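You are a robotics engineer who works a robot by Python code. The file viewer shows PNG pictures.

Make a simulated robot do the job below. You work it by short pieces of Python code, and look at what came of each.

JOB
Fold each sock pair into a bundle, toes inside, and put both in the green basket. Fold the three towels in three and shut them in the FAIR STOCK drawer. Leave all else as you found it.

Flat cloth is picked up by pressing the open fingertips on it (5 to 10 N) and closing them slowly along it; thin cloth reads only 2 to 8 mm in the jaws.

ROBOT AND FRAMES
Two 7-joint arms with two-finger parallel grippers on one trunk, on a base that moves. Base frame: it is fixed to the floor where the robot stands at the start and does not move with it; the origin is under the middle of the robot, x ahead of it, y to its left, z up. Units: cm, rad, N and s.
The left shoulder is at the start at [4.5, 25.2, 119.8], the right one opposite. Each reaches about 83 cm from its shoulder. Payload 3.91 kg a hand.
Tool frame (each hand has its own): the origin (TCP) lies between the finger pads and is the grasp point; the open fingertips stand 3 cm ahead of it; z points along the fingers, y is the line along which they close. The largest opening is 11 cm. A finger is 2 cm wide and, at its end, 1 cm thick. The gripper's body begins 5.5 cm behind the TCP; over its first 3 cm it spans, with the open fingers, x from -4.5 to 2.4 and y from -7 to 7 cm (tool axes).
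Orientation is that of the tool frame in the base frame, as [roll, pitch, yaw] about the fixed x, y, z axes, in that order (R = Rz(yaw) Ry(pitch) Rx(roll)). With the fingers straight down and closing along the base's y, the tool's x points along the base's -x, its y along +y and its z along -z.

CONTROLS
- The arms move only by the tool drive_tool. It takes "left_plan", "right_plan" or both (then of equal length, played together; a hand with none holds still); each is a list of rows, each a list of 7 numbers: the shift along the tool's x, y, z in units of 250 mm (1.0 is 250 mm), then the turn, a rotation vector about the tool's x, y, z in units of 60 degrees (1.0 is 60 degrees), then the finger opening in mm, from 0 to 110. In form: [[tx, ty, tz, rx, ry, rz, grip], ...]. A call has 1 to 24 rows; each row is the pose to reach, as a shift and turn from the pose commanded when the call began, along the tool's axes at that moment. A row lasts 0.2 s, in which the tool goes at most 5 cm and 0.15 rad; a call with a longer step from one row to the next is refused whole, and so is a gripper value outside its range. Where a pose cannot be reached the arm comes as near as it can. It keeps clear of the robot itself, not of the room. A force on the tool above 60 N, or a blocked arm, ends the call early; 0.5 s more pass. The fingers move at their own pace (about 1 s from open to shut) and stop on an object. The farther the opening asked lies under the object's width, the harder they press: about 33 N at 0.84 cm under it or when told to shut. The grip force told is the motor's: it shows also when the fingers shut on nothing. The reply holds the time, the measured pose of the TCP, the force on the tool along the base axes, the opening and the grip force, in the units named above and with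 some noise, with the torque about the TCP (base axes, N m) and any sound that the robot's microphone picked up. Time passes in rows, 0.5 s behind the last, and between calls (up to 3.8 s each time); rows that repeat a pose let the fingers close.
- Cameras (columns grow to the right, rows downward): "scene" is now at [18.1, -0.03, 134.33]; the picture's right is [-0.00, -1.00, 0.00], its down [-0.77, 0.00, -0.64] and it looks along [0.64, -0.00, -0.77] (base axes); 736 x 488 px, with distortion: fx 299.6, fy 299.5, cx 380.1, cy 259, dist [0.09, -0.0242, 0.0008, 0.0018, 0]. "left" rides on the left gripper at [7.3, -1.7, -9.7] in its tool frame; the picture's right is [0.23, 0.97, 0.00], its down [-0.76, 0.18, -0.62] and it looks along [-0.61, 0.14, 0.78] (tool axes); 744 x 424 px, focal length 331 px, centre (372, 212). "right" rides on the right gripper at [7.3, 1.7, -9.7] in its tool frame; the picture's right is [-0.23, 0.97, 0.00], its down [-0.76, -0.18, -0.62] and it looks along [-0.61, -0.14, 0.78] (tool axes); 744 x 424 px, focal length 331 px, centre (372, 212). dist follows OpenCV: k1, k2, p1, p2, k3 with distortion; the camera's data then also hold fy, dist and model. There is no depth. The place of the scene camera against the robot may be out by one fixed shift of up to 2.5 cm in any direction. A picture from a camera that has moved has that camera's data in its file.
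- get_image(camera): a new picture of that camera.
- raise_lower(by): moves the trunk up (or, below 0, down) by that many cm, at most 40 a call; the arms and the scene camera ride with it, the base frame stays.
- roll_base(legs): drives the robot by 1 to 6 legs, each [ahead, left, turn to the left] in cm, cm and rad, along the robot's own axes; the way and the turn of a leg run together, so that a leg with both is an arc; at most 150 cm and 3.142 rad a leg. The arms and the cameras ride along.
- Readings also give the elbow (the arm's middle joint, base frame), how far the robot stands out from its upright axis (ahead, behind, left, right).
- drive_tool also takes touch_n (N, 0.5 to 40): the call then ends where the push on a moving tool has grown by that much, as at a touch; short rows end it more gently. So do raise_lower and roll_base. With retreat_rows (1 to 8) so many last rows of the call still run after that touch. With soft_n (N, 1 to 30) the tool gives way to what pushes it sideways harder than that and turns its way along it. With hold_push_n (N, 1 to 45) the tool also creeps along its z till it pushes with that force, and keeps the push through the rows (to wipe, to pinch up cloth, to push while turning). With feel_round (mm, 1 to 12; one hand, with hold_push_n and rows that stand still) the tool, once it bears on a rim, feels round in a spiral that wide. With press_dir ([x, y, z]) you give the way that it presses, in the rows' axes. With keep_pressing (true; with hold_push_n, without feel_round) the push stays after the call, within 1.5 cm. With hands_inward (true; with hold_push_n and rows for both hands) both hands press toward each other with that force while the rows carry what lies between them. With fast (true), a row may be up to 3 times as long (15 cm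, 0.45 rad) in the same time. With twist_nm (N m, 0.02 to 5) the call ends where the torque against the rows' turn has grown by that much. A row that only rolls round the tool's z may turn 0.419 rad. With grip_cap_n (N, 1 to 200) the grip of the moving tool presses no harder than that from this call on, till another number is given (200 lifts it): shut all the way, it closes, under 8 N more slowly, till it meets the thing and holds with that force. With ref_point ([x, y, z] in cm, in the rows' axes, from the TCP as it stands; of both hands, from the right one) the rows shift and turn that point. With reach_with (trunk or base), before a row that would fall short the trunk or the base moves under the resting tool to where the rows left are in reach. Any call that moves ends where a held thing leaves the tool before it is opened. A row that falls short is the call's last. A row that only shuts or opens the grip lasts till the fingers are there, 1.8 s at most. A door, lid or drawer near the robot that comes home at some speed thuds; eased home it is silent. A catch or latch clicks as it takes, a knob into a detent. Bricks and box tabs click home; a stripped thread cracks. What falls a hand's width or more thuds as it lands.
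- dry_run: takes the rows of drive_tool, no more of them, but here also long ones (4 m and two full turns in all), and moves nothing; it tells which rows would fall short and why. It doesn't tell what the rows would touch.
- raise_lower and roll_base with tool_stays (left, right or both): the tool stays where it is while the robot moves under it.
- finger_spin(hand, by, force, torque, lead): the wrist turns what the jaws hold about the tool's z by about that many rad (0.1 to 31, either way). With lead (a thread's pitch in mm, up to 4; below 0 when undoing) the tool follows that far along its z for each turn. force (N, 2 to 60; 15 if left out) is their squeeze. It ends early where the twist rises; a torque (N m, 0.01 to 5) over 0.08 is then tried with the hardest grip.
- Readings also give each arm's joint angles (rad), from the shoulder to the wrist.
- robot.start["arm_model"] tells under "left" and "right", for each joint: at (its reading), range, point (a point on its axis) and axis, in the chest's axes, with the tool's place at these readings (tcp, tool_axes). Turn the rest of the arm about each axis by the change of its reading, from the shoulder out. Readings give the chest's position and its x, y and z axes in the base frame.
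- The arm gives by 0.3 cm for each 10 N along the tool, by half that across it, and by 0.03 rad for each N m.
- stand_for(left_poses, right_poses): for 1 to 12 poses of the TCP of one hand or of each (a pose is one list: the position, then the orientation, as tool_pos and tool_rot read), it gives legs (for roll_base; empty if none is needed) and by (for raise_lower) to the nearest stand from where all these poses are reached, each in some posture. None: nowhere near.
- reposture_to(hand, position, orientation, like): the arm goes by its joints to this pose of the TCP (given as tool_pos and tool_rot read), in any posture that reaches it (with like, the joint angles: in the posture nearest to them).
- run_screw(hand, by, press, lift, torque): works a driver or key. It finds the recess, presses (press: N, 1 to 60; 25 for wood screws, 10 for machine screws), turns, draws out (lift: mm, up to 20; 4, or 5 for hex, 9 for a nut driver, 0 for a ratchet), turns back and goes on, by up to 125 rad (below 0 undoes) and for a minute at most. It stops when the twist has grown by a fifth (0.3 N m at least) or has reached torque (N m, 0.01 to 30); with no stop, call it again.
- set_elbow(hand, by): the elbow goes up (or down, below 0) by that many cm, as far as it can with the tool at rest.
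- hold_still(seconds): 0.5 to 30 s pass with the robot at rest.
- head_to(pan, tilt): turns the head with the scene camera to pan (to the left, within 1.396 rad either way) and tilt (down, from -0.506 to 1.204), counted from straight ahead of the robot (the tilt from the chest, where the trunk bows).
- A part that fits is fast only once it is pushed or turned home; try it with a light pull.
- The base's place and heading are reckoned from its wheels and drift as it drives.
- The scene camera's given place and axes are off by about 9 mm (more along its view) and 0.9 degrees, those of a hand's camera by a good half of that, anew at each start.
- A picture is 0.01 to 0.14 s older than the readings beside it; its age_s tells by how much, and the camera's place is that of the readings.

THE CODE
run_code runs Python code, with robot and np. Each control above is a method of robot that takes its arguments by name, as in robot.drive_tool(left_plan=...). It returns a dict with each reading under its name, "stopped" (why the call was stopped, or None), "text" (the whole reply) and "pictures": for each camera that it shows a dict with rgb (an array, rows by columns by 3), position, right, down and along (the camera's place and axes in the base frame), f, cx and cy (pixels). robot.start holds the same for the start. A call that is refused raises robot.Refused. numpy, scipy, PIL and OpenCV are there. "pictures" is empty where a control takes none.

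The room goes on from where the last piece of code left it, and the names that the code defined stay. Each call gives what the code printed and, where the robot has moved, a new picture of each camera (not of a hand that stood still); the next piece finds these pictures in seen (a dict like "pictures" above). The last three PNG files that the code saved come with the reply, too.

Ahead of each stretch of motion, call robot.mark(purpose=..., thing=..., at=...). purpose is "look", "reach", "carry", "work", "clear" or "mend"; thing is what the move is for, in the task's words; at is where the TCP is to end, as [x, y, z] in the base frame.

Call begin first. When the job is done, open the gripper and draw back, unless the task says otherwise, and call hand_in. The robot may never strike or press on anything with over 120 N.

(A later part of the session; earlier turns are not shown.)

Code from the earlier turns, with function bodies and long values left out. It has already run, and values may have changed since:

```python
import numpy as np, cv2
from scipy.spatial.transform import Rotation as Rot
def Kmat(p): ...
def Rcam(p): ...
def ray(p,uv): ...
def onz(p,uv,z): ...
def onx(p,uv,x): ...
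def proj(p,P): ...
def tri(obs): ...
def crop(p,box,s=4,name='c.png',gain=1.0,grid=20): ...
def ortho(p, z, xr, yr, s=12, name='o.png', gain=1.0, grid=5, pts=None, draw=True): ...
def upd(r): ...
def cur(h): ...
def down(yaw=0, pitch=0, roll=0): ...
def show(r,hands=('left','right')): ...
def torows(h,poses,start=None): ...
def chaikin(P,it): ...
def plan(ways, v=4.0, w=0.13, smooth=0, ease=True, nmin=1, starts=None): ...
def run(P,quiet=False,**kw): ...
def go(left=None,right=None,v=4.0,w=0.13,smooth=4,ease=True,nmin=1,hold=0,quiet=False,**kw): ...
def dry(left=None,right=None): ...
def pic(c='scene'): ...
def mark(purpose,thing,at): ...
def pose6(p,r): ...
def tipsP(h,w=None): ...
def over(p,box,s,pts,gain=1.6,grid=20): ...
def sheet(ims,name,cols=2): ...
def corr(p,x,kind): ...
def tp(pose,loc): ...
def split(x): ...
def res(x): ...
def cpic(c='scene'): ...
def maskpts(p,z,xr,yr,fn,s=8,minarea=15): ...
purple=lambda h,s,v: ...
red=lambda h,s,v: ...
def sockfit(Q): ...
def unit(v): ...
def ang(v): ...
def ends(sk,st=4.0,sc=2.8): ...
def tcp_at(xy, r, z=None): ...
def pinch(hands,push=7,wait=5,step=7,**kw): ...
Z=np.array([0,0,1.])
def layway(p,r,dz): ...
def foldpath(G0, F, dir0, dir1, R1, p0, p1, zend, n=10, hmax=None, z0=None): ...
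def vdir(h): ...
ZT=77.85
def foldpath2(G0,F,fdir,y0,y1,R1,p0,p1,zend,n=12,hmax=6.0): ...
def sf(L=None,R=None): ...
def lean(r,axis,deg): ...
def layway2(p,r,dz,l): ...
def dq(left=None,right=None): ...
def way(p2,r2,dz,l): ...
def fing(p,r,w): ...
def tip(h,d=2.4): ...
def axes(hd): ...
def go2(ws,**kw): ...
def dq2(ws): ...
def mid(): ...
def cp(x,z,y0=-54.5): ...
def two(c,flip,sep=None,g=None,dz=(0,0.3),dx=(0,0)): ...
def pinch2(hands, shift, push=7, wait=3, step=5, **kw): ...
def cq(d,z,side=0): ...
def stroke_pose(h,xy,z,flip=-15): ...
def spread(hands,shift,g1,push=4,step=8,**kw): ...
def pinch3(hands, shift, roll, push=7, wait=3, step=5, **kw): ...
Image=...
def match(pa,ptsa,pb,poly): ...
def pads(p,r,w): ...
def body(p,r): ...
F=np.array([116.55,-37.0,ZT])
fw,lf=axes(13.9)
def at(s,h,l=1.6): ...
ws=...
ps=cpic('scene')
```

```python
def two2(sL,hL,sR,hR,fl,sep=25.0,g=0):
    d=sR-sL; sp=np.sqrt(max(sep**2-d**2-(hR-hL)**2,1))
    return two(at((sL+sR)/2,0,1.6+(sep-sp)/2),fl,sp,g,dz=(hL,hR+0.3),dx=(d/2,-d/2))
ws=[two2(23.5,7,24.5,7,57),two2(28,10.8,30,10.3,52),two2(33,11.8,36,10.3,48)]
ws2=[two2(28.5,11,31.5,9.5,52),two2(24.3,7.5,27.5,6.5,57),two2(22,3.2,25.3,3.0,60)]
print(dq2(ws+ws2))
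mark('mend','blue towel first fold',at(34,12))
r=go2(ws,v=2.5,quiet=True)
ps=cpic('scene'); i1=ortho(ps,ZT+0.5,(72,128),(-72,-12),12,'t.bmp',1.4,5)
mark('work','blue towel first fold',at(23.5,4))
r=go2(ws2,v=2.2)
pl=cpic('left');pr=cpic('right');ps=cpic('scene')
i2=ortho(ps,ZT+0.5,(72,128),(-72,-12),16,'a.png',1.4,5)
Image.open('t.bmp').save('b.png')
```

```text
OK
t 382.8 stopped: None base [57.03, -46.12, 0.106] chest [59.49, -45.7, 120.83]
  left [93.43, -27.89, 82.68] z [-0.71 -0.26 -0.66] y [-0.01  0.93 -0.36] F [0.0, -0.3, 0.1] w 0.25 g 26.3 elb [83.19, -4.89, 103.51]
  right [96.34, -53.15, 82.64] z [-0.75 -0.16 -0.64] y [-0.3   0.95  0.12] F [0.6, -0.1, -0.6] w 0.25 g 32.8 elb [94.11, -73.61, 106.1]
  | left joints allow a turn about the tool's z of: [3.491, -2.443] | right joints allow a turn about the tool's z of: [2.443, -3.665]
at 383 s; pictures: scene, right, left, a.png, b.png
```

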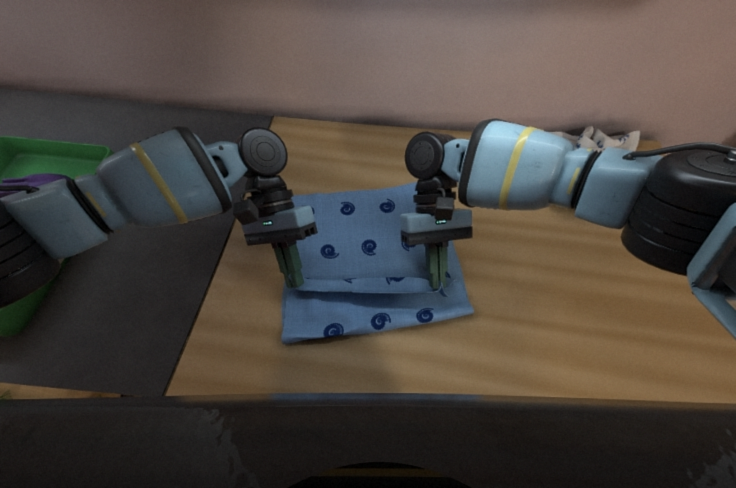

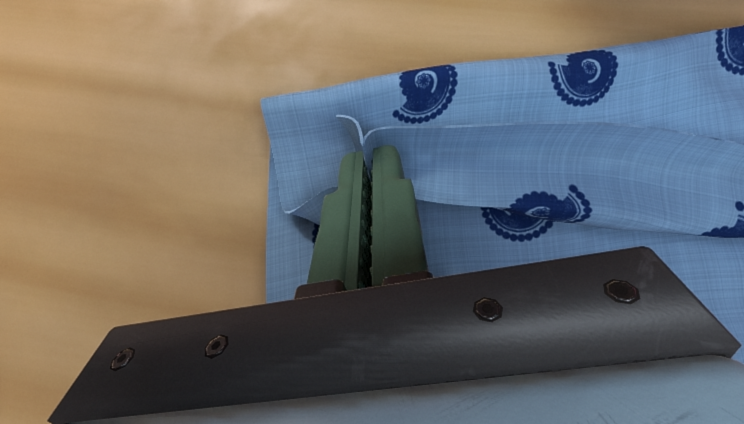

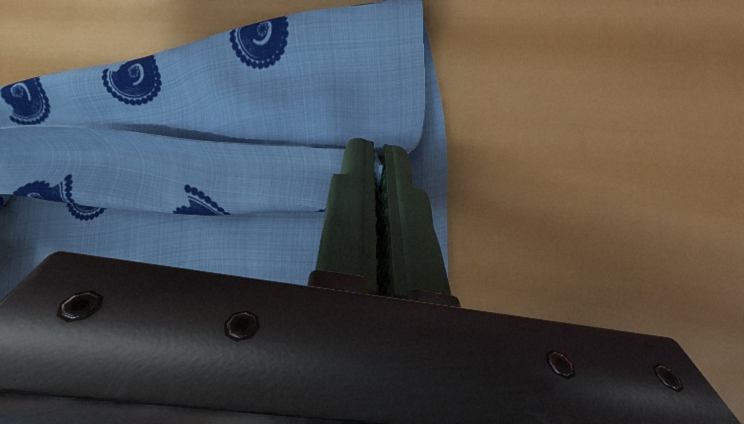

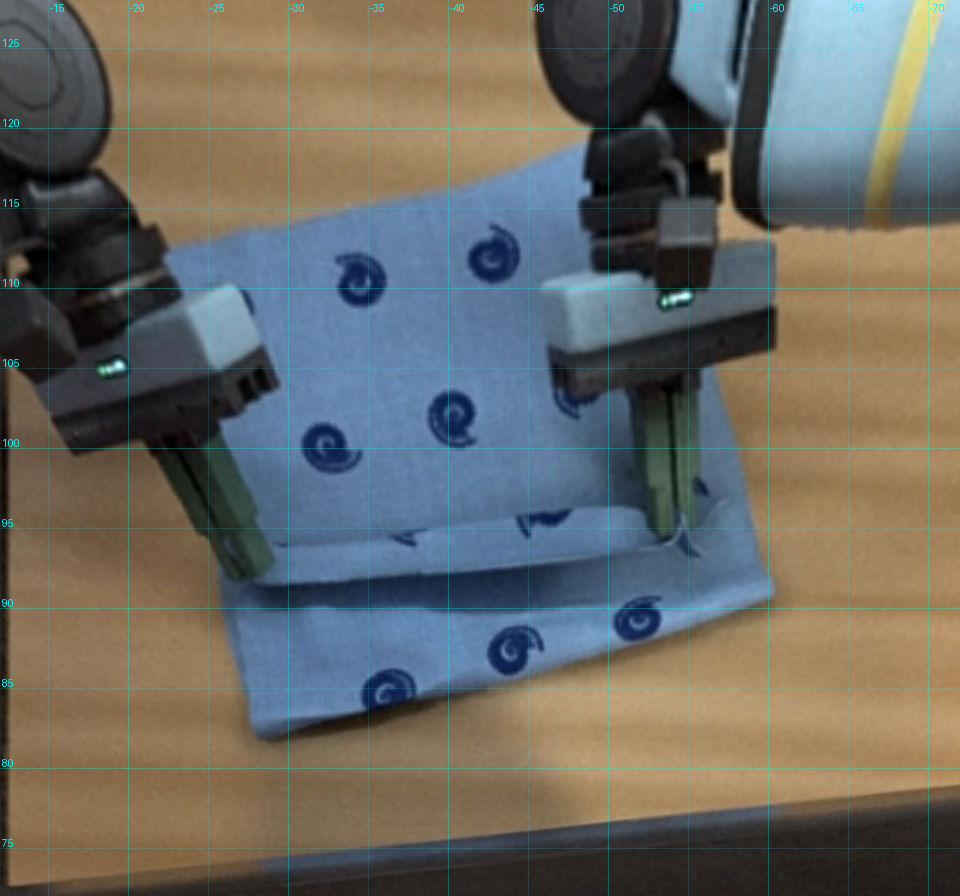

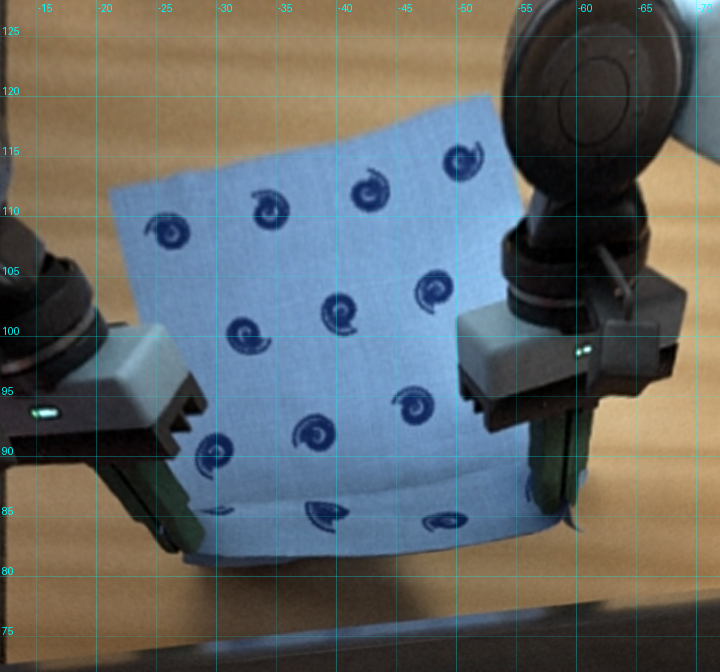

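```python
mark('clear','blue towel first fold',at(21,6))
w0=two2(22,3.2,24.8,3.0,60)
def shift(w,dl,dr,g): return [(w[0][0]+dl,w[0][1],g),(w[1][0]+dr,w[1][1],g)]
rows=[shift(w0,fw*0.3,fw*0.3-lf*0.3,14),shift(w0,fw*0.6+Z*0.1,fw*0.6-lf*0.9+Z*0.1,28),shift(w0,fw*1.2+Z*0.5,fw*1.2-lf*1.5+Z*0.5,42),shift(w0,fw*2.2+Z*1.5,fw*2.2-lf*1.8+Z*1.5,52),shift(w0,fw*3+Z*2.8,fw*3-lf*1.8+Z*2.8,60)]
r=run({'left':[x[0] for x in rows],'right':[x[1] for x in rows]})
pl=cpic('left');pr=cpic('right');ps=cpic('scene')
i2=ortho(ps,ZT+0.5,(72,128),(-72,-12),16,'a.png',1.4,5)
```

```text
t 384.2 stopped: None base [57.03, -46.12, 0.106] chest [59.48, -45.68, 120.86]
  left [96.46, -27.23, 85.46] z [-0.71 -0.28 -0.65] y [-0.02  0.93 -0.37] F [0.2, 0.3, 0.1] w 5.96 g 0.0 elb [84.6, -5.79, 104.9]
  right [100.23, -54.0, 85.55] z [-0.75 -0.17 -0.64] y [-0.31  0.94  0.12] F [0.5, -0.5, -0.8] w 6.02 g 0.1 elb [95.4, -72.3, 109.2]
  | left joints allow a turn about the tool's z of: [3.491, -2.793] | right joints allow a turn about the tool's z of: [2.618, -3.491]
at 384 s; pictures: scene, right, left, a.png
```

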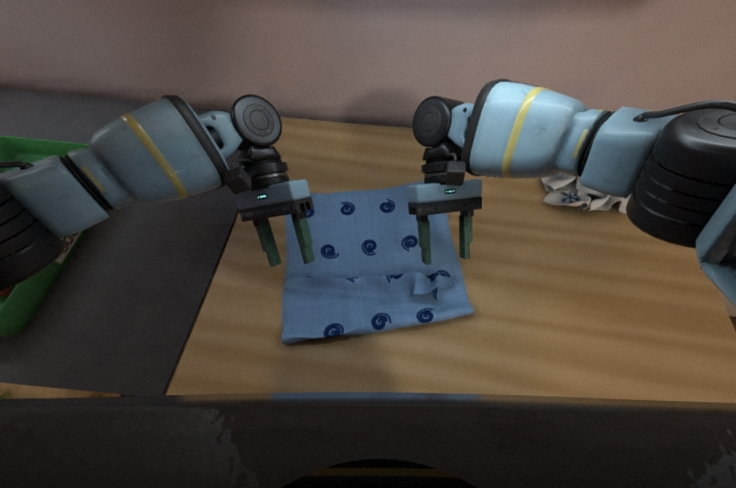

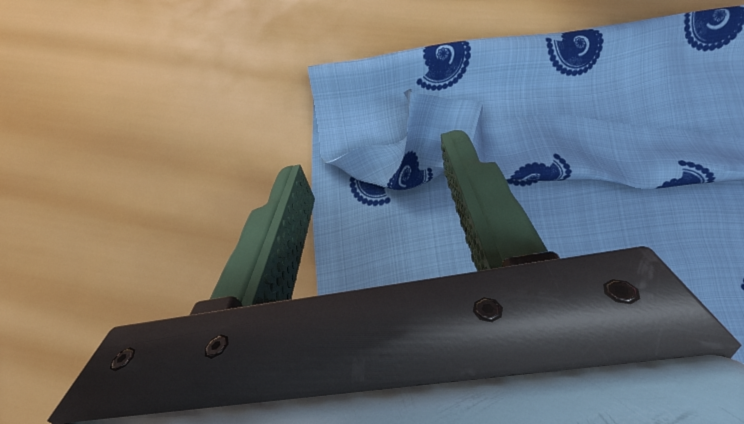

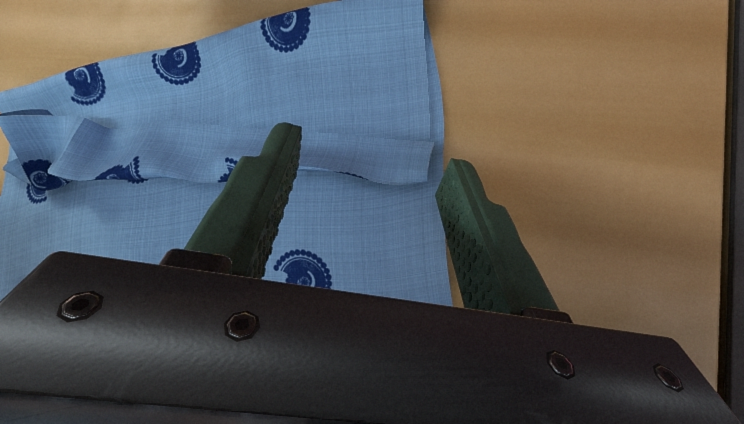

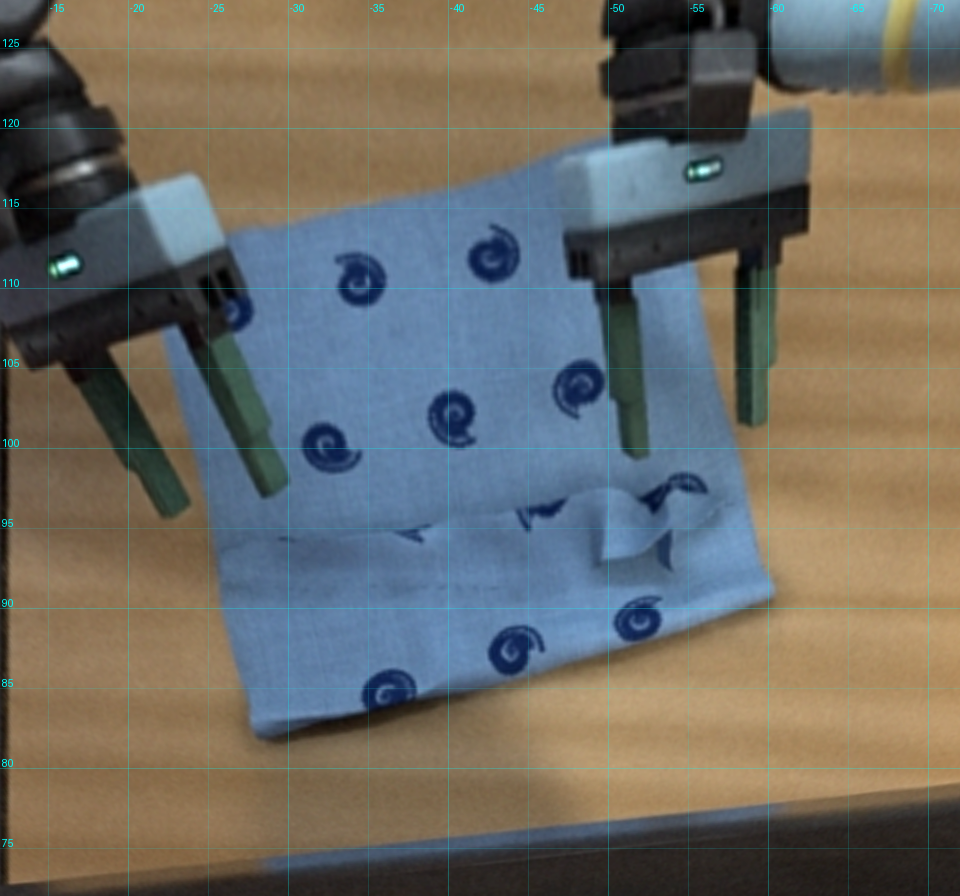

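```python
def tp(s,l,z,q,g): 
    xy=F-fw*s+lf*l; return (tcp_at(xy,q,z),q,g)
q=down(13.9,-4); qm=down(10,-22)
wl=[tp(24.5,11.8,82.0,qm,70),tp(27.2,11,79.8,q,70),tp(26.8,11,78.35,q,70)]
wr=[tp(27.5,-8.5,82.5,qm,60),tp(30.6,-6.6,80.4,q,60),tp(30.2,-6.5,78.8,q,60)]
wl2=[tp(23.5,11,78.3,q,70),tp(20,11,78.55,q,70),tp(16.5,11,78.9,q,70),tp(13.5,11,79.8,q,70)]
wr2=[tp(26,-6.8,78.7,q,60),tp(21,-8,78.95,q,66),tp(16,-9.3,79.3,q,72),tp(12.5,-10,80.2,q,72)]
print(dq(wl+wl2,wr+wr2))
mark('work','blue towel hem smoothing',at(26,4))
r=go(left=wl,right=wr,v=2.5)
pl=cpic('left');pr=cpic('right')
```

```text
OK
t 386.5 stopped: None base [57.03, -46.12, 0.106] chest [59.52, -45.69, 120.82]
  left [88.09, -32.63, 81.37] z [-0.07 -0.01 -1.  ] y [-0.23  0.97  0.  ] F [0.1, 0.1, 0.1] w 7.0 g 0.1 elb [82.2, -2.63, 104.2]
  right [89.03, -50.44, 81.86] z [-0.07 -0.01 -1.  ] y [-0.24  0.97  0.  ] F [0.2, 0.4, 0.4] w 5.99 g 0.2 elb [94.7, -79.3, 110.2]
  | left joints allow a turn about the tool's z of: [4.887, -1.745] | right joints allow a turn about the tool's z of: [1.92, -4.712]
at 386 s; pictures: scene, right, left
```

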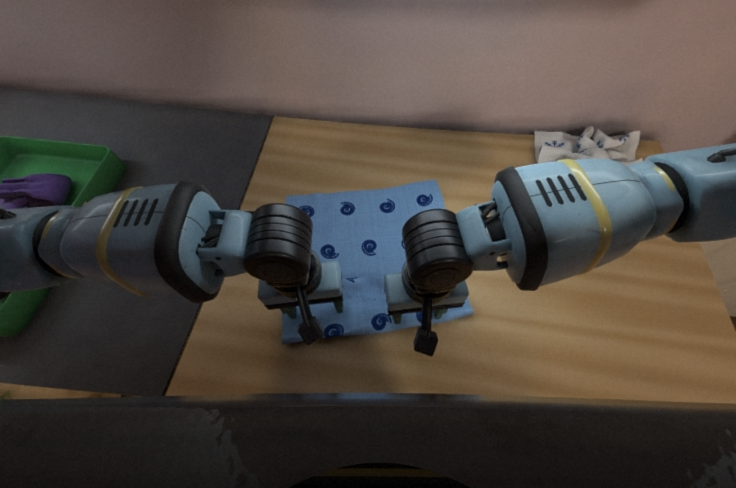

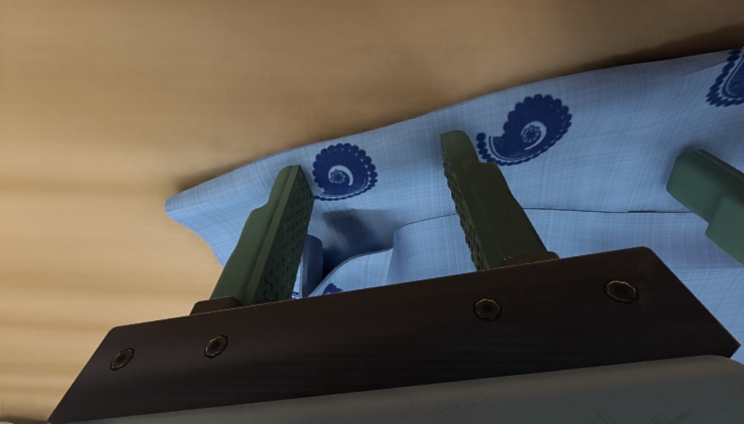

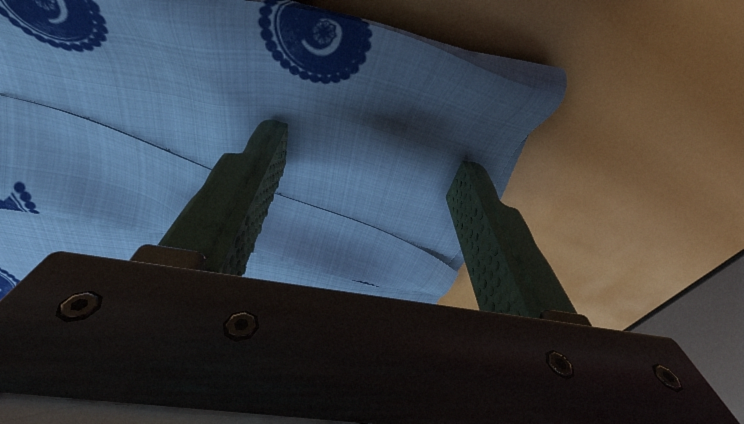

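```python
mark('work','blue towel hem smoothing',at(13,5))
r=go(left=wl2,right=wr2,v=1.5,smooth=2)
pl=cpic('left');pr=cpic('right');ps=cpic('scene')
i2=ortho(ps,ZT+0.5,(72,128),(-72,-12),16,'a.png',1.4,5)
```

```text
t 389.8 stopped: None base [57.03, -46.12, 0.106] chest [59.47, -45.7, 120.89]
  left [101.04, -29.48, 82.89] z [-0.07 -0.02 -1.  ] y [-0.24  0.97  0.  ] F [0.0, 0.1, 0.0] w 7.0 g 0.0 elb [84.81, -4.29, 107.01]
  right [107.0, -49.7, 83.28] z [-0.07 -0.01 -1.  ] y [-0.24  0.97  0.01] F [-0.2, 0.0, 0.2] w 7.2 g 0.1 elb [96.01, -75.9, 112.3]
  | left joints allow a turn about the tool's z of: [4.363, -1.745] | right joints allow a turn about the tool's z of: [2.094, -3.84]
at 390 s; pictures: scene, right, left, a.png
```

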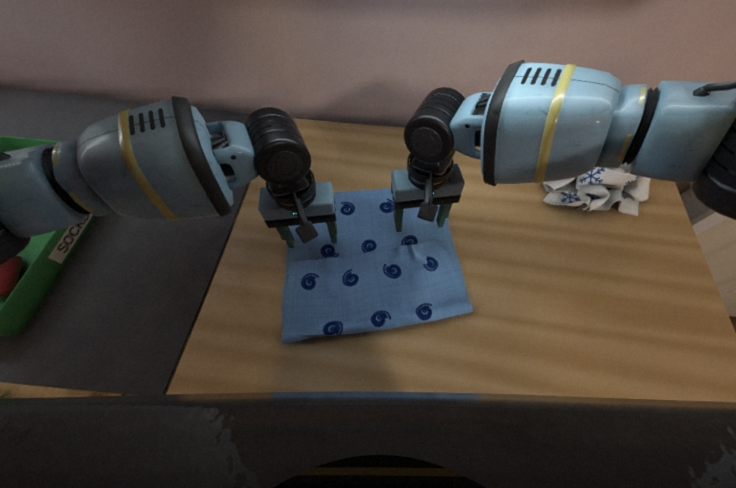

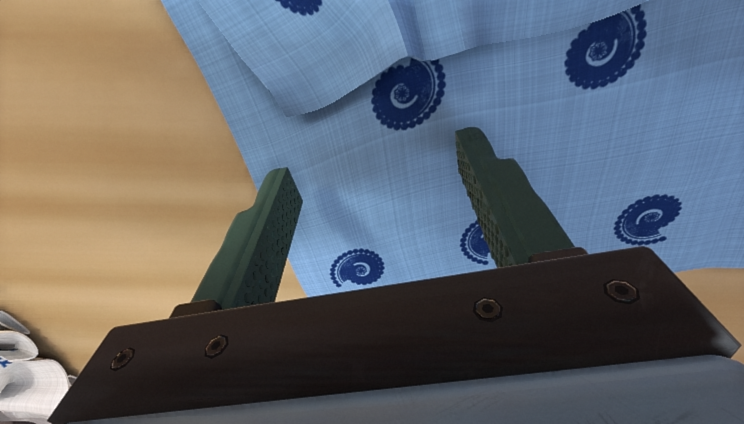

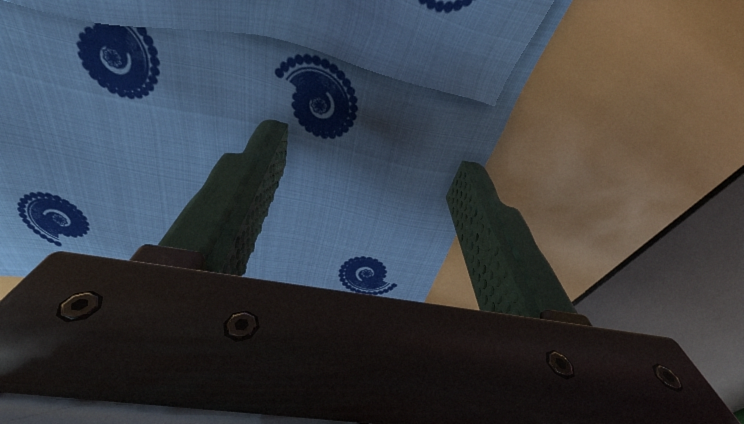

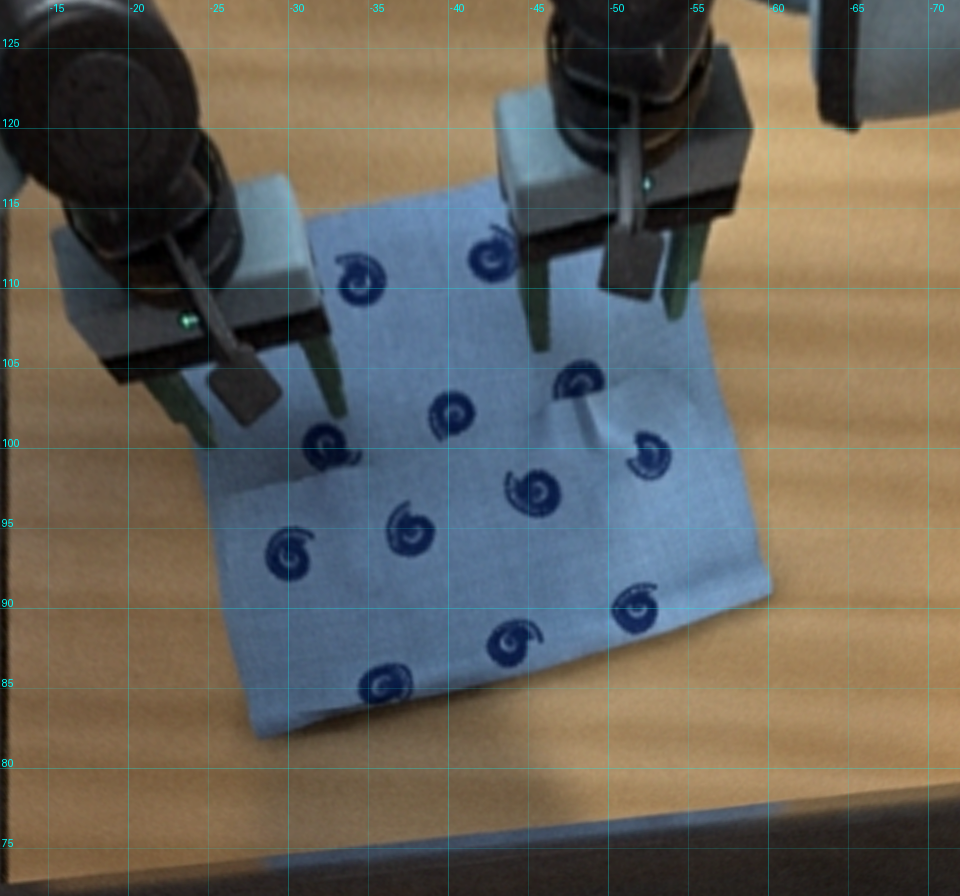

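```python
rx=lambda d: Rot.from_rotvec([np.radians(d),0,0])
qL=down(13.9-90,4)*rx(2.0); qR=down(13.9+90,8)*rx(-2.0)
print(qL.as_matrix().round(2),qR.as_matrix().round(2))
gL=tp(2.1,10.5,ZT+0.4,qL,46); gR=tp(2.1,-10.5,ZT+0.7,qR,46)
wl=[tp(8,11,82,down(13.9-45,0),58),tp(2.6,10.6,80.6,qL,46)]
wr=[tp(8,-10.5,82.3,down(13.9+45,3),58),tp(2.6,-10.6,80.9,qR,46)]
print(dq(wl+[gL],wr+[gR]))
Q0={'left':qL,'right':qR}
print(dq2([[wl[0],wr[0]],[gL,gR],two(at(16,10,0),-15,21,0),two(at(25.8,1.8,0),-38,21,0),two(at(32,1.8,0),-5,21,0)]))
```

```text
[[-0.24  0.97 -0.02]
 [ 0.97  0.24 -0.08]
 [-0.07 -0.03 -1.  ]] [[ 0.24 -0.97 -0.07]
 [-0.96 -0.24  0.13]
 [-0.14  0.03 -0.99]]
OK
OK
at 390 s; pictures: scene
```

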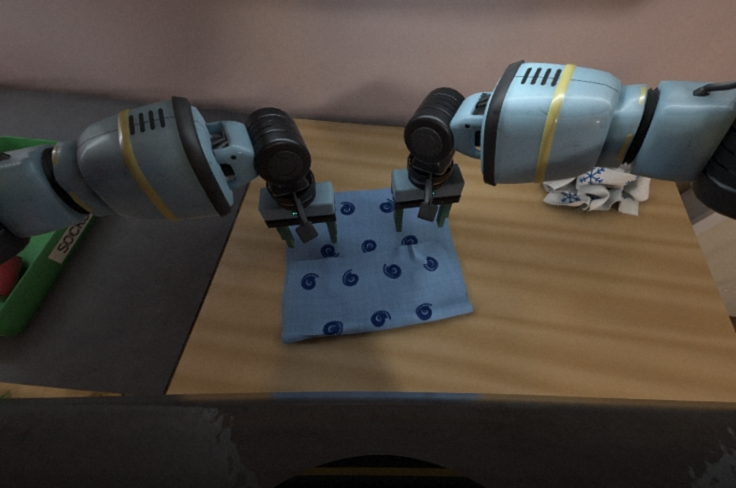

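```python
mark('reach','blue towel far hem',at(2.6,6,0))
r=go(left=wl,right=wr,v=3,w=0.14)
pl=cpic('left');pr=cpic('right')
sheet([over(pl,(220,60,540,260),3,proj(pl,np.array(pads(gL[0]-Z*0.4,qL,4.6)))),over(pr,(220,60,540,260),3,proj(pr,np.array(pads(gR[0]-Z*0.7,qR,4.6))))],'a.png',1)
```

```text
t 393.0 stopped: None base [57.03, -46.12, 0.106] chest [59.48, -45.69, 120.85]
  left [111.49, -27.1, 83.71] z [-0.02 -0.08 -1.  ] y [ 0.97  0.24 -0.03] F [0.2, 0.1, 0.1] w 4.68 g 0.0 elb [87.79, -7.6, 109.91]
  right [116.75, -48.3, 84.05] z [-0.07  0.12 -0.99] y [-0.97 -0.24  0.03] F [-0.2, -0.1, 0.3] w 4.7 g 0.0 elb [96.31, -70.69, 111.7]
  | left joints allow a turn about the tool's z of: [2.269, -3.665] | right joints allow a turn about the tool's z of: [4.014, -1.92]
at 393 s; pictures: scene, right, left, a.png
```

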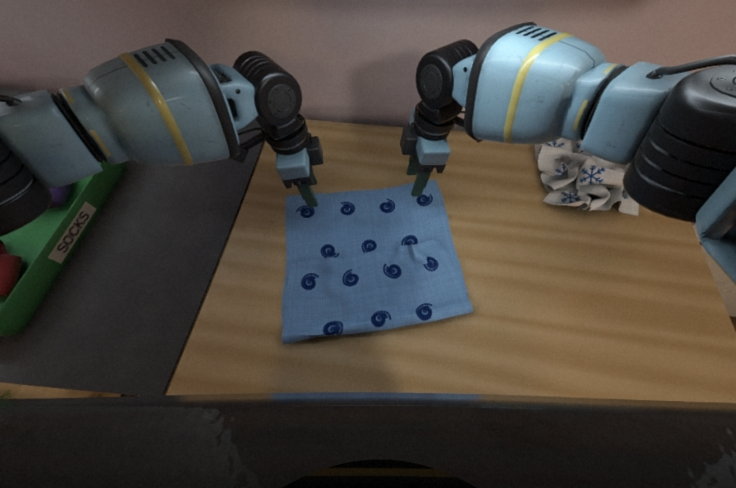

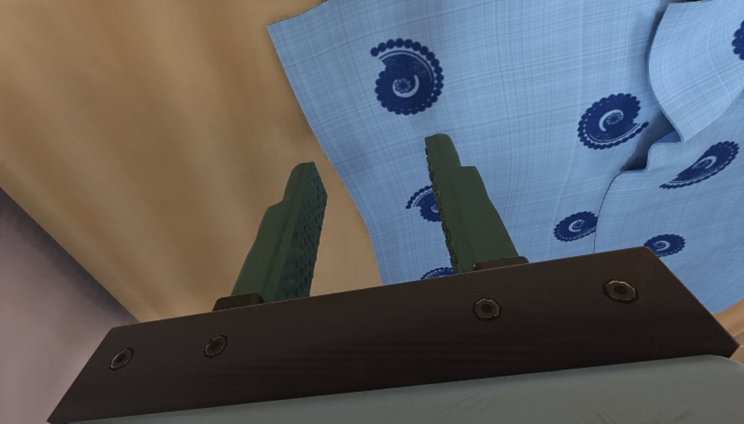

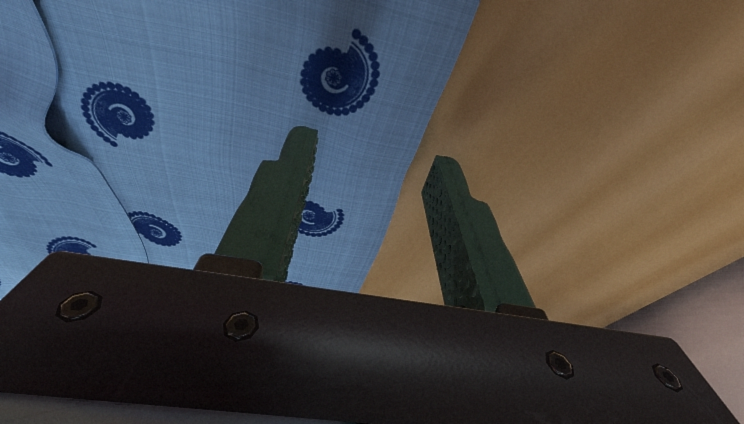

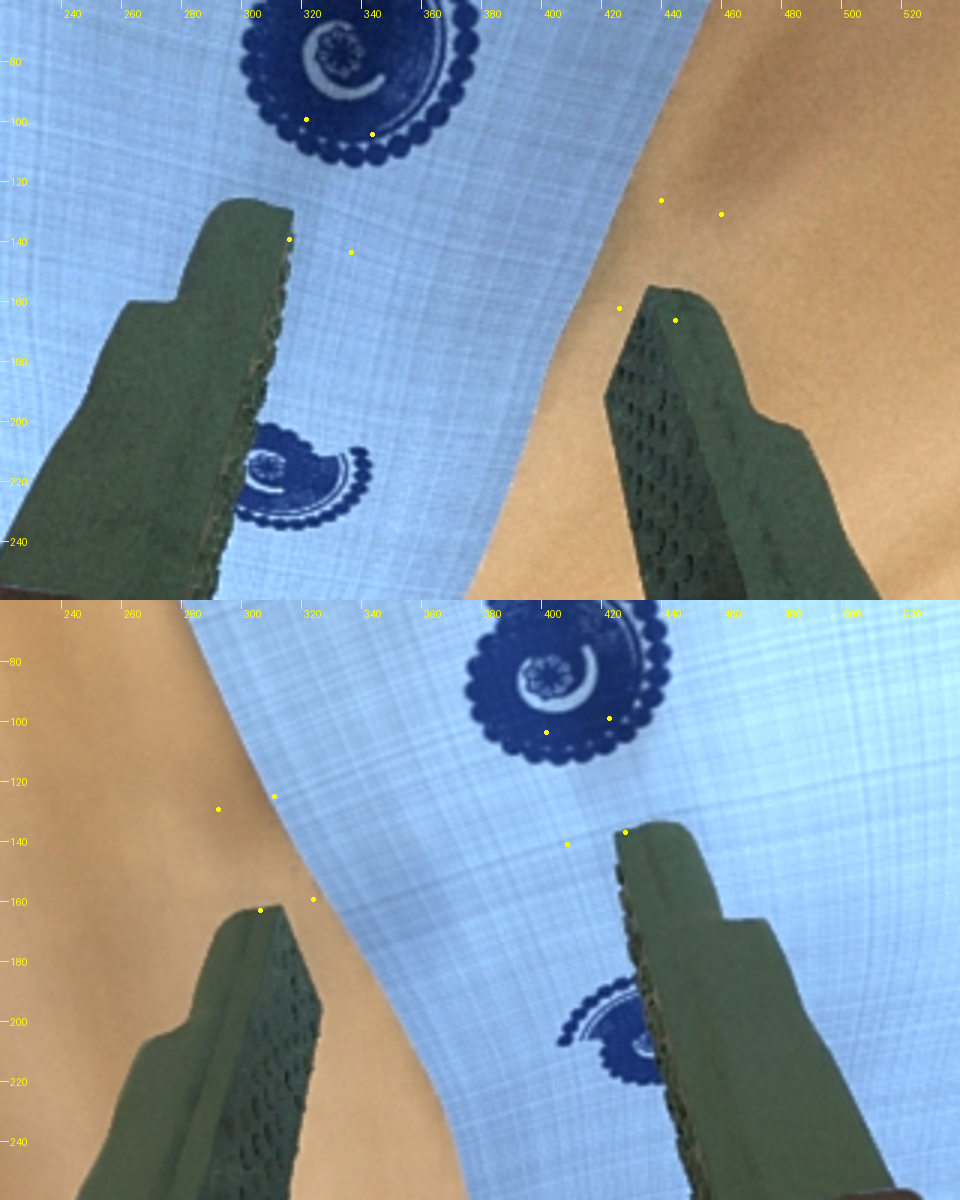

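```python
gL=tp(2.2,10.5,ZT+0.35,qL,46); gR=tp(1.55,-10.5,ZT+0.65,qR,46)
mark('reach','blue towel far hem',at(2,3.3,0))
r=go(left=[gL],right=[gR],v=1.5,quiet=True)
mark('work','blue towel far hem',at(4,3,0))
r=pinch3(['left','right'],{'left':-fw*2.2,'right':-fw*2.2},{'left':3,'right':-3},push=8,wait=3,step=6)
pl=cpic('left');pr=cpic('right');ps=cpic('scene')
sheet([crop(pl,(240,40,520,260),3,'t.bmp',1.6,20),crop(pr,(240,40,520,260),3,'t.bmp',1.4,20)],'a.png',2)
```

```text
t 396.6 stopped: None base [57.03, -46.12, 0.106] chest [59.41, -45.71, 120.84]
  left [110.08, -27.71, 80.88] z [-0.07 -0.08 -0.99] y [ 0.97  0.24 -0.09] F [1.3, -0.3, 6.5] w 0.25 g 32.6 elb [87.61, -8.4, 108.19]
  right [115.87, -48.32, 81.45] z [-0.1   0.12 -0.99] y [-0.97 -0.25  0.07] F [1.3, 0.1, 7.6] w 0.42 g 6.5 elb [95.81, -69.71, 110.01]
  | left joints allow a turn about the tool's z of: [2.269, -3.665] | right joints allow a turn about the tool's z of: [4.014, -1.92]
at 397 s; pictures: scene, right, left, a.png
```

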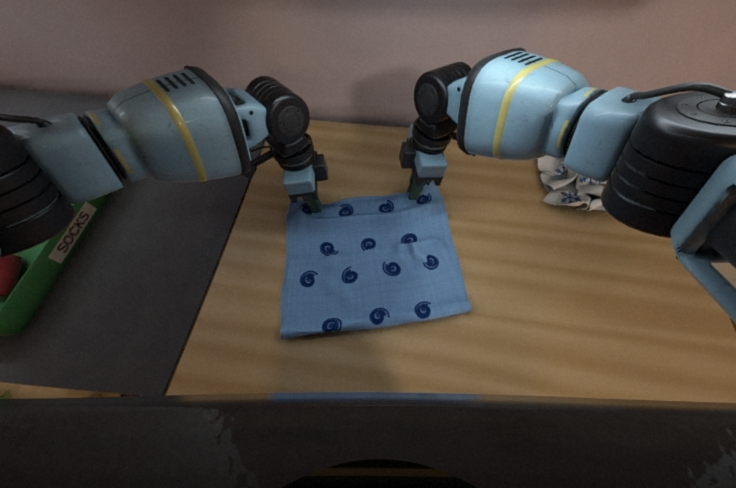

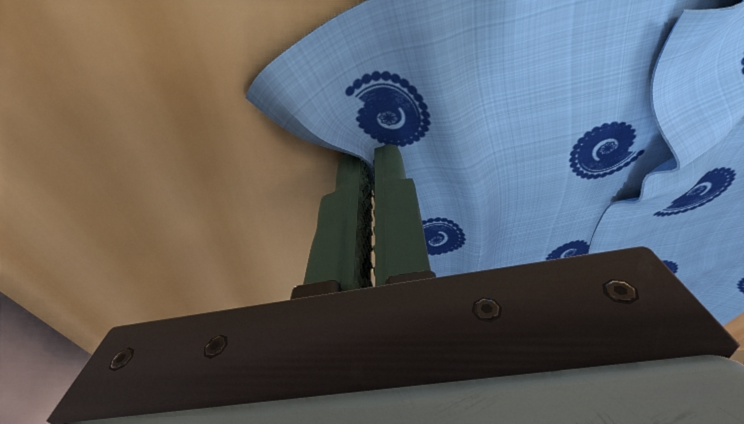

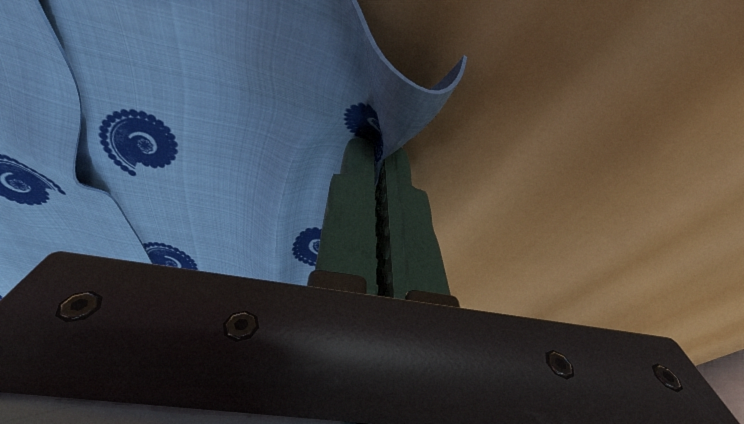

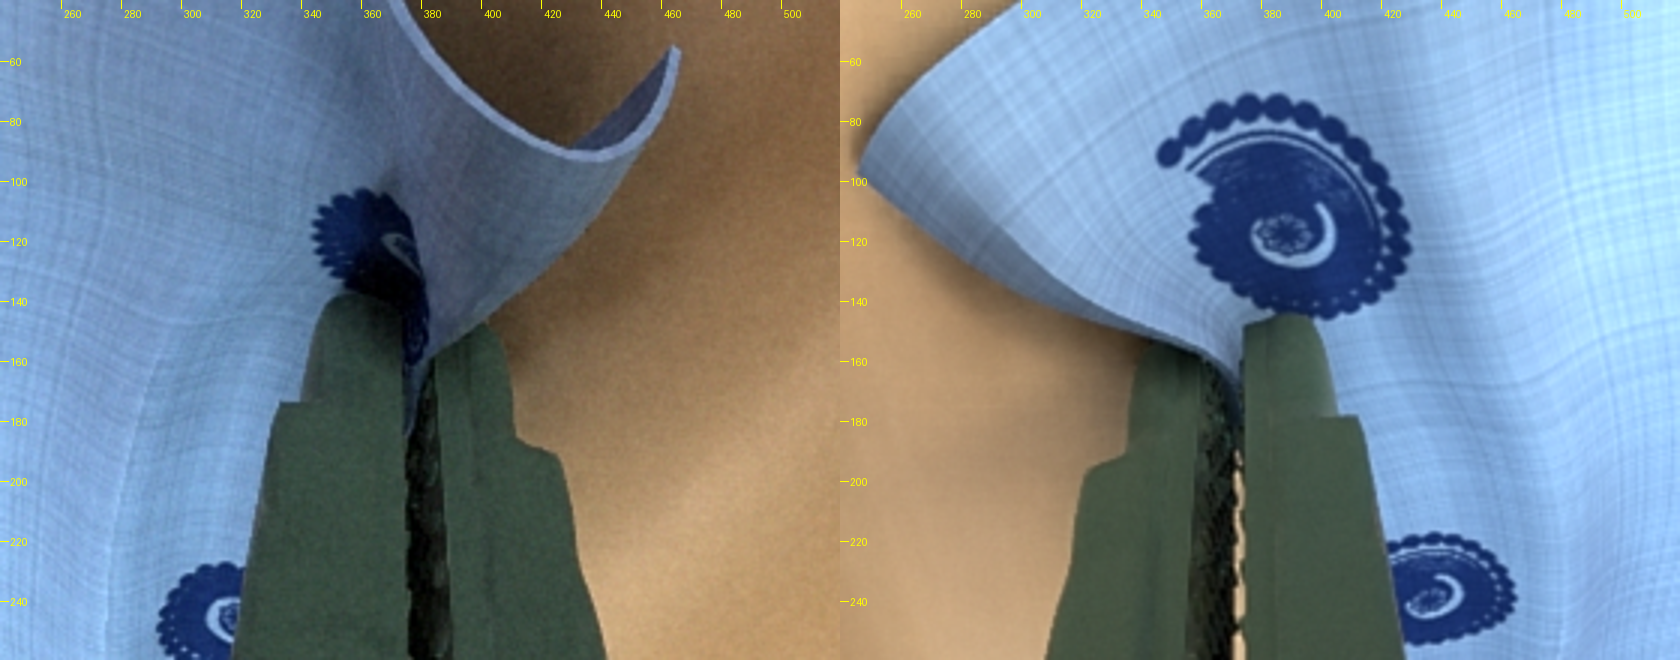

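```python
def sl(P): 
    P=np.atleast_2d(P)-F; return np.c_[-P@fw,P@lf].round(1).tolist()
ortho(ps,ZT+0.5,(72,128),(-72,-12),16,'a.png',1.4,5)
print('fold',sl(onz(ps,[(280,336),(470,312),(375,326)],ZT+.5)))
print('inner edge L',sl(onz(pl,[(45,0),(78,120),(110,195)],ZT+.5)),'R',sl(onz(pr,[(684,10),(655,90),(600,230)],ZT+.6)))
print('grips',sl([tip('left'),tip('right')]))
```

```text
fold [[30.4, 17.4], [30.5, -16.0], [30.9, 1.1]]
inner edge L [[15.7, 13.6], [16.2, 9.3], [16.1, 5.3]] R [[15.1, -13.7], [15.3, -10.8], [15.5, -1.7]]
grips [[4.3, 10.4], [3.6, -10.5]]
at 397 s; pictures: a.png
```

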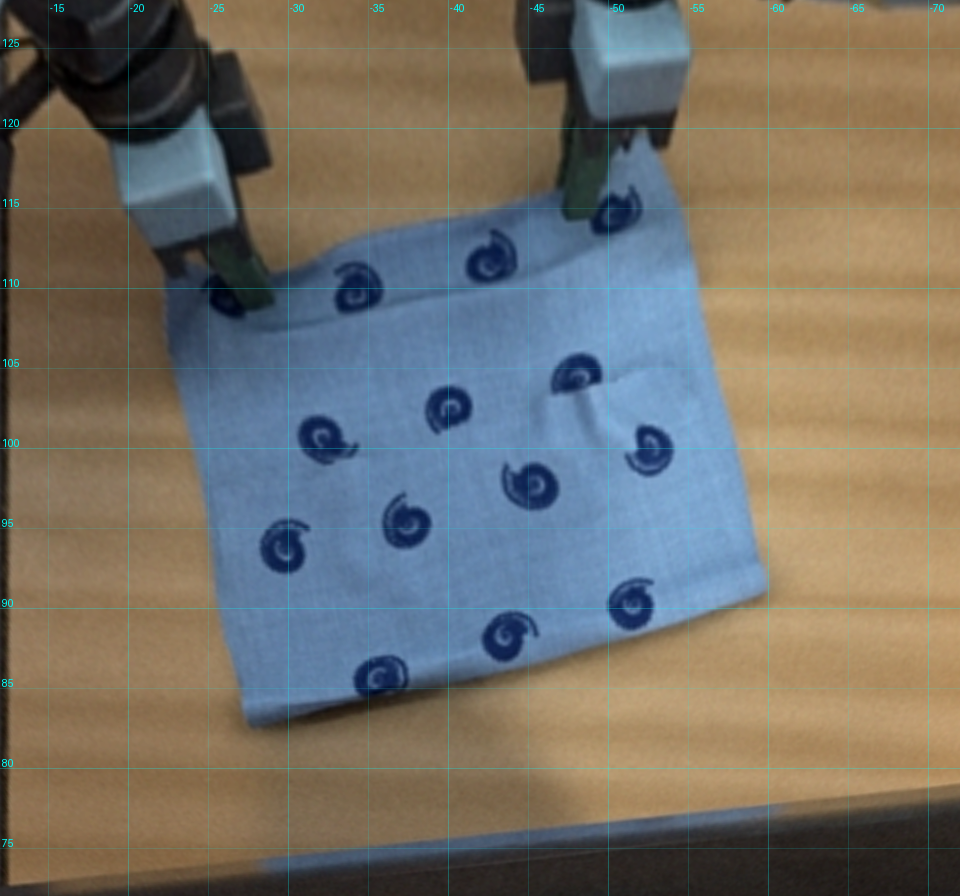

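```python
Q0={'left':cur('left')[1],'right':cur('right')[1]}
def t2(s,h,fl,g=0,sep=20.9,d=0.3): return two(at(s,h,0),fl,sep,g,dx=(d/2,-d/2))
ws=[t2(4.1,1.6,0,d=-0.6),t2(6.3,5,-6,d=-0.4),t2(10.7,8.5,-15,d=0),t2(16,9.8,-25),t2(21,8,-34),t2(24.0,4.6,-40),t2(25.0,2.2,-42)]
print(dq2(ws),[round(body(x[0],x[1])[:,2].min()-ZT,1) for x in ws[-1]],ws[-1][0][1].as_matrix()[:,2].round(2))
mark('work','blue towel second fold',at(25,4,0))
r=go2(ws,v=2.3)
pl=cpic('left');pr=cpic('right');ps=cpic('scene')
ortho(ps,ZT+0.7,(72,128),(-72,-12),16,'a.png',1.4,5)
```

```text
OK [np.float64(4.1), np.float64(4.1)] [ 0.6   0.08 -0.8 ]
t 400.1 stopped: None base [57.03, -46.12, 0.106] chest [59.48, -45.67, 120.91]
  left [88.32, -32.96, 81.65] z [ 0.6   0.08 -0.8 ] y [0.78 0.19 0.6 ] F [0.2, -0.2, -0.1] w 0.25 g 32.8 elb [82.69, -4.79, 102.99]
  right [93.22, -53.96, 82.08] z [ 0.54  0.28 -0.79] y [-0.77 -0.21 -0.6 ] F [0.5, 0.6, 1.3] w 0.25 g 33.0 elb [89.12, -87.9, 106.79]
  | left joints allow a turn about the tool's z of: [4.189, -3.84] | right joints allow a turn about the tool's z of: [4.363, -3.665]
at 400 s; pictures: scene, right, left, a.png
```

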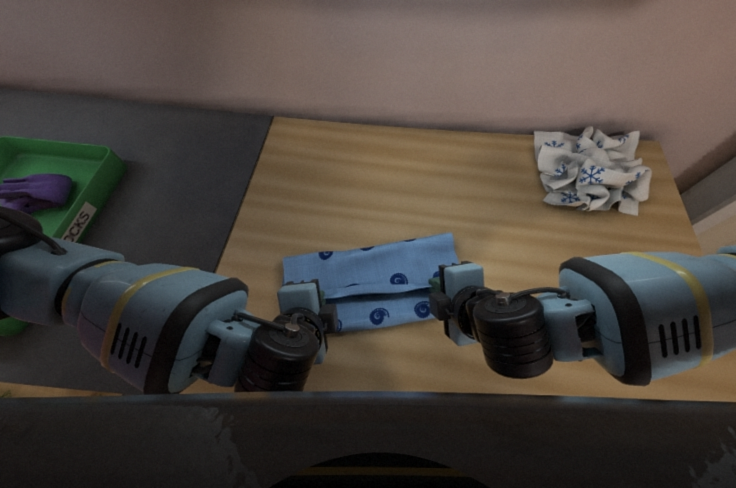

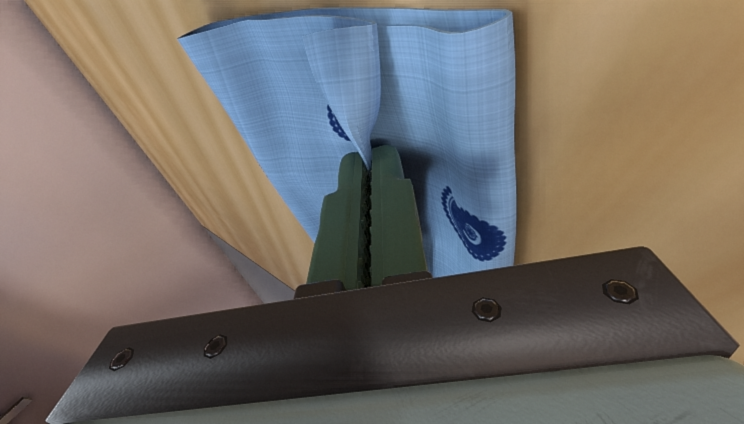

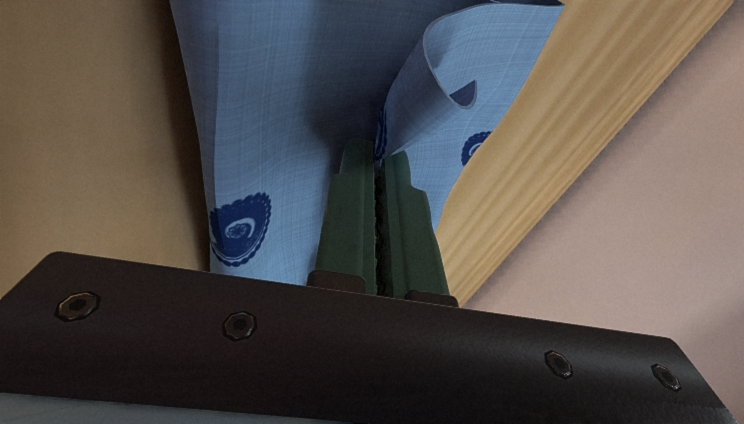

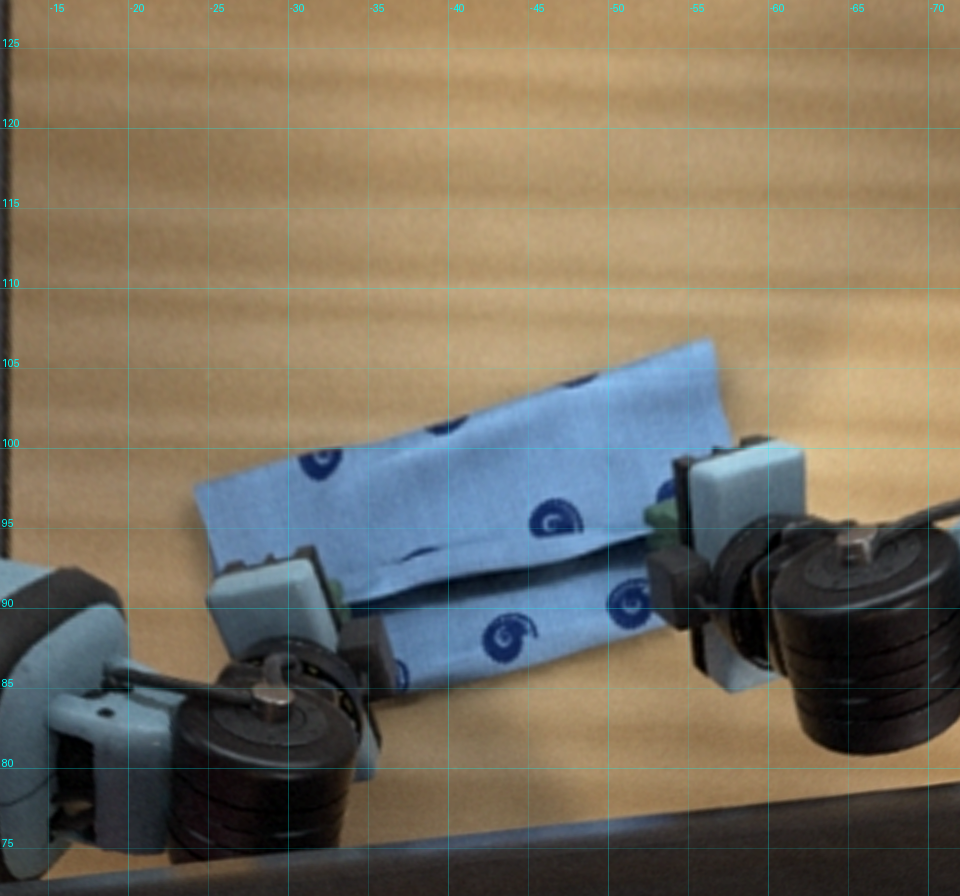

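```python
def trail(h,s,z,fl,g,l):
    q=Rot.from_rotvec(lf*np.radians(fl))*Q0[h]; sg=1 if h=='left' else -1
    T=F-fw*s+lf*l+Z*(z+(0.35 if h=='right' else 0))
    return (T-q.apply([0,sg*g/20,3]),q,g)
rows=[(25.0,1.8,-42,0),(25.0,2.0,-41,14),(24.8,2.7,-35,28),(24.2,2.9,-27,42),(23.6,2.6,-19,52),(23.2,2.0,-11,58)]
P={'left':[trail('left',s,z,fl,g,10.45) for s,z,fl,g in rows],'right':[trail('right',s+0.8,z,fl,g,-10.45) for s,z,fl,g in rows]}
print([round(np.array(fing(x[0],x[1],x[2]/10+2))[:,2].min()-ZT,2) for x in P['left']])
mark('clear','blue towel second fold',at(26,5,0))
r=run(P)
pl=cpic('left');pr=cpic('right');ps=cpic('scene')
ortho(ps,ZT+0.7,(72,128),(-72,-12),16,'a.png',1.4,5)
```

```text
[np.float64(1.15), np.float64(0.54), np.float64(0.74), np.float64(0.88), np.float64(1.03), np.float64(1.21)]
t 401.9 stopped: None base [57.02, -46.12, 0.106] chest [59.44, -45.7, 120.9]
  left [88.39, -33.06, 82.57] z [ 0.12 -0.04 -0.99] y [0.97 0.24 0.11] F [0.1, 0.1, 0.2] w 5.77 g 0.1 elb [82.8, -2.01, 106.2]
  right [92.78, -54.12, 82.82] z [ 0.08  0.17 -0.98] y [-0.96 -0.25 -0.12] F [-0.3, -0.2, 0.7] w 5.8 g 0.1 elb [91.8, -86.6, 111.3]
  | left joints allow a turn about the tool's z of: [3.84, -3.665] | right joints allow a turn about the tool's z of: [4.363, -3.316]
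at 402 s; pictures: scene, right, left, a.png
```

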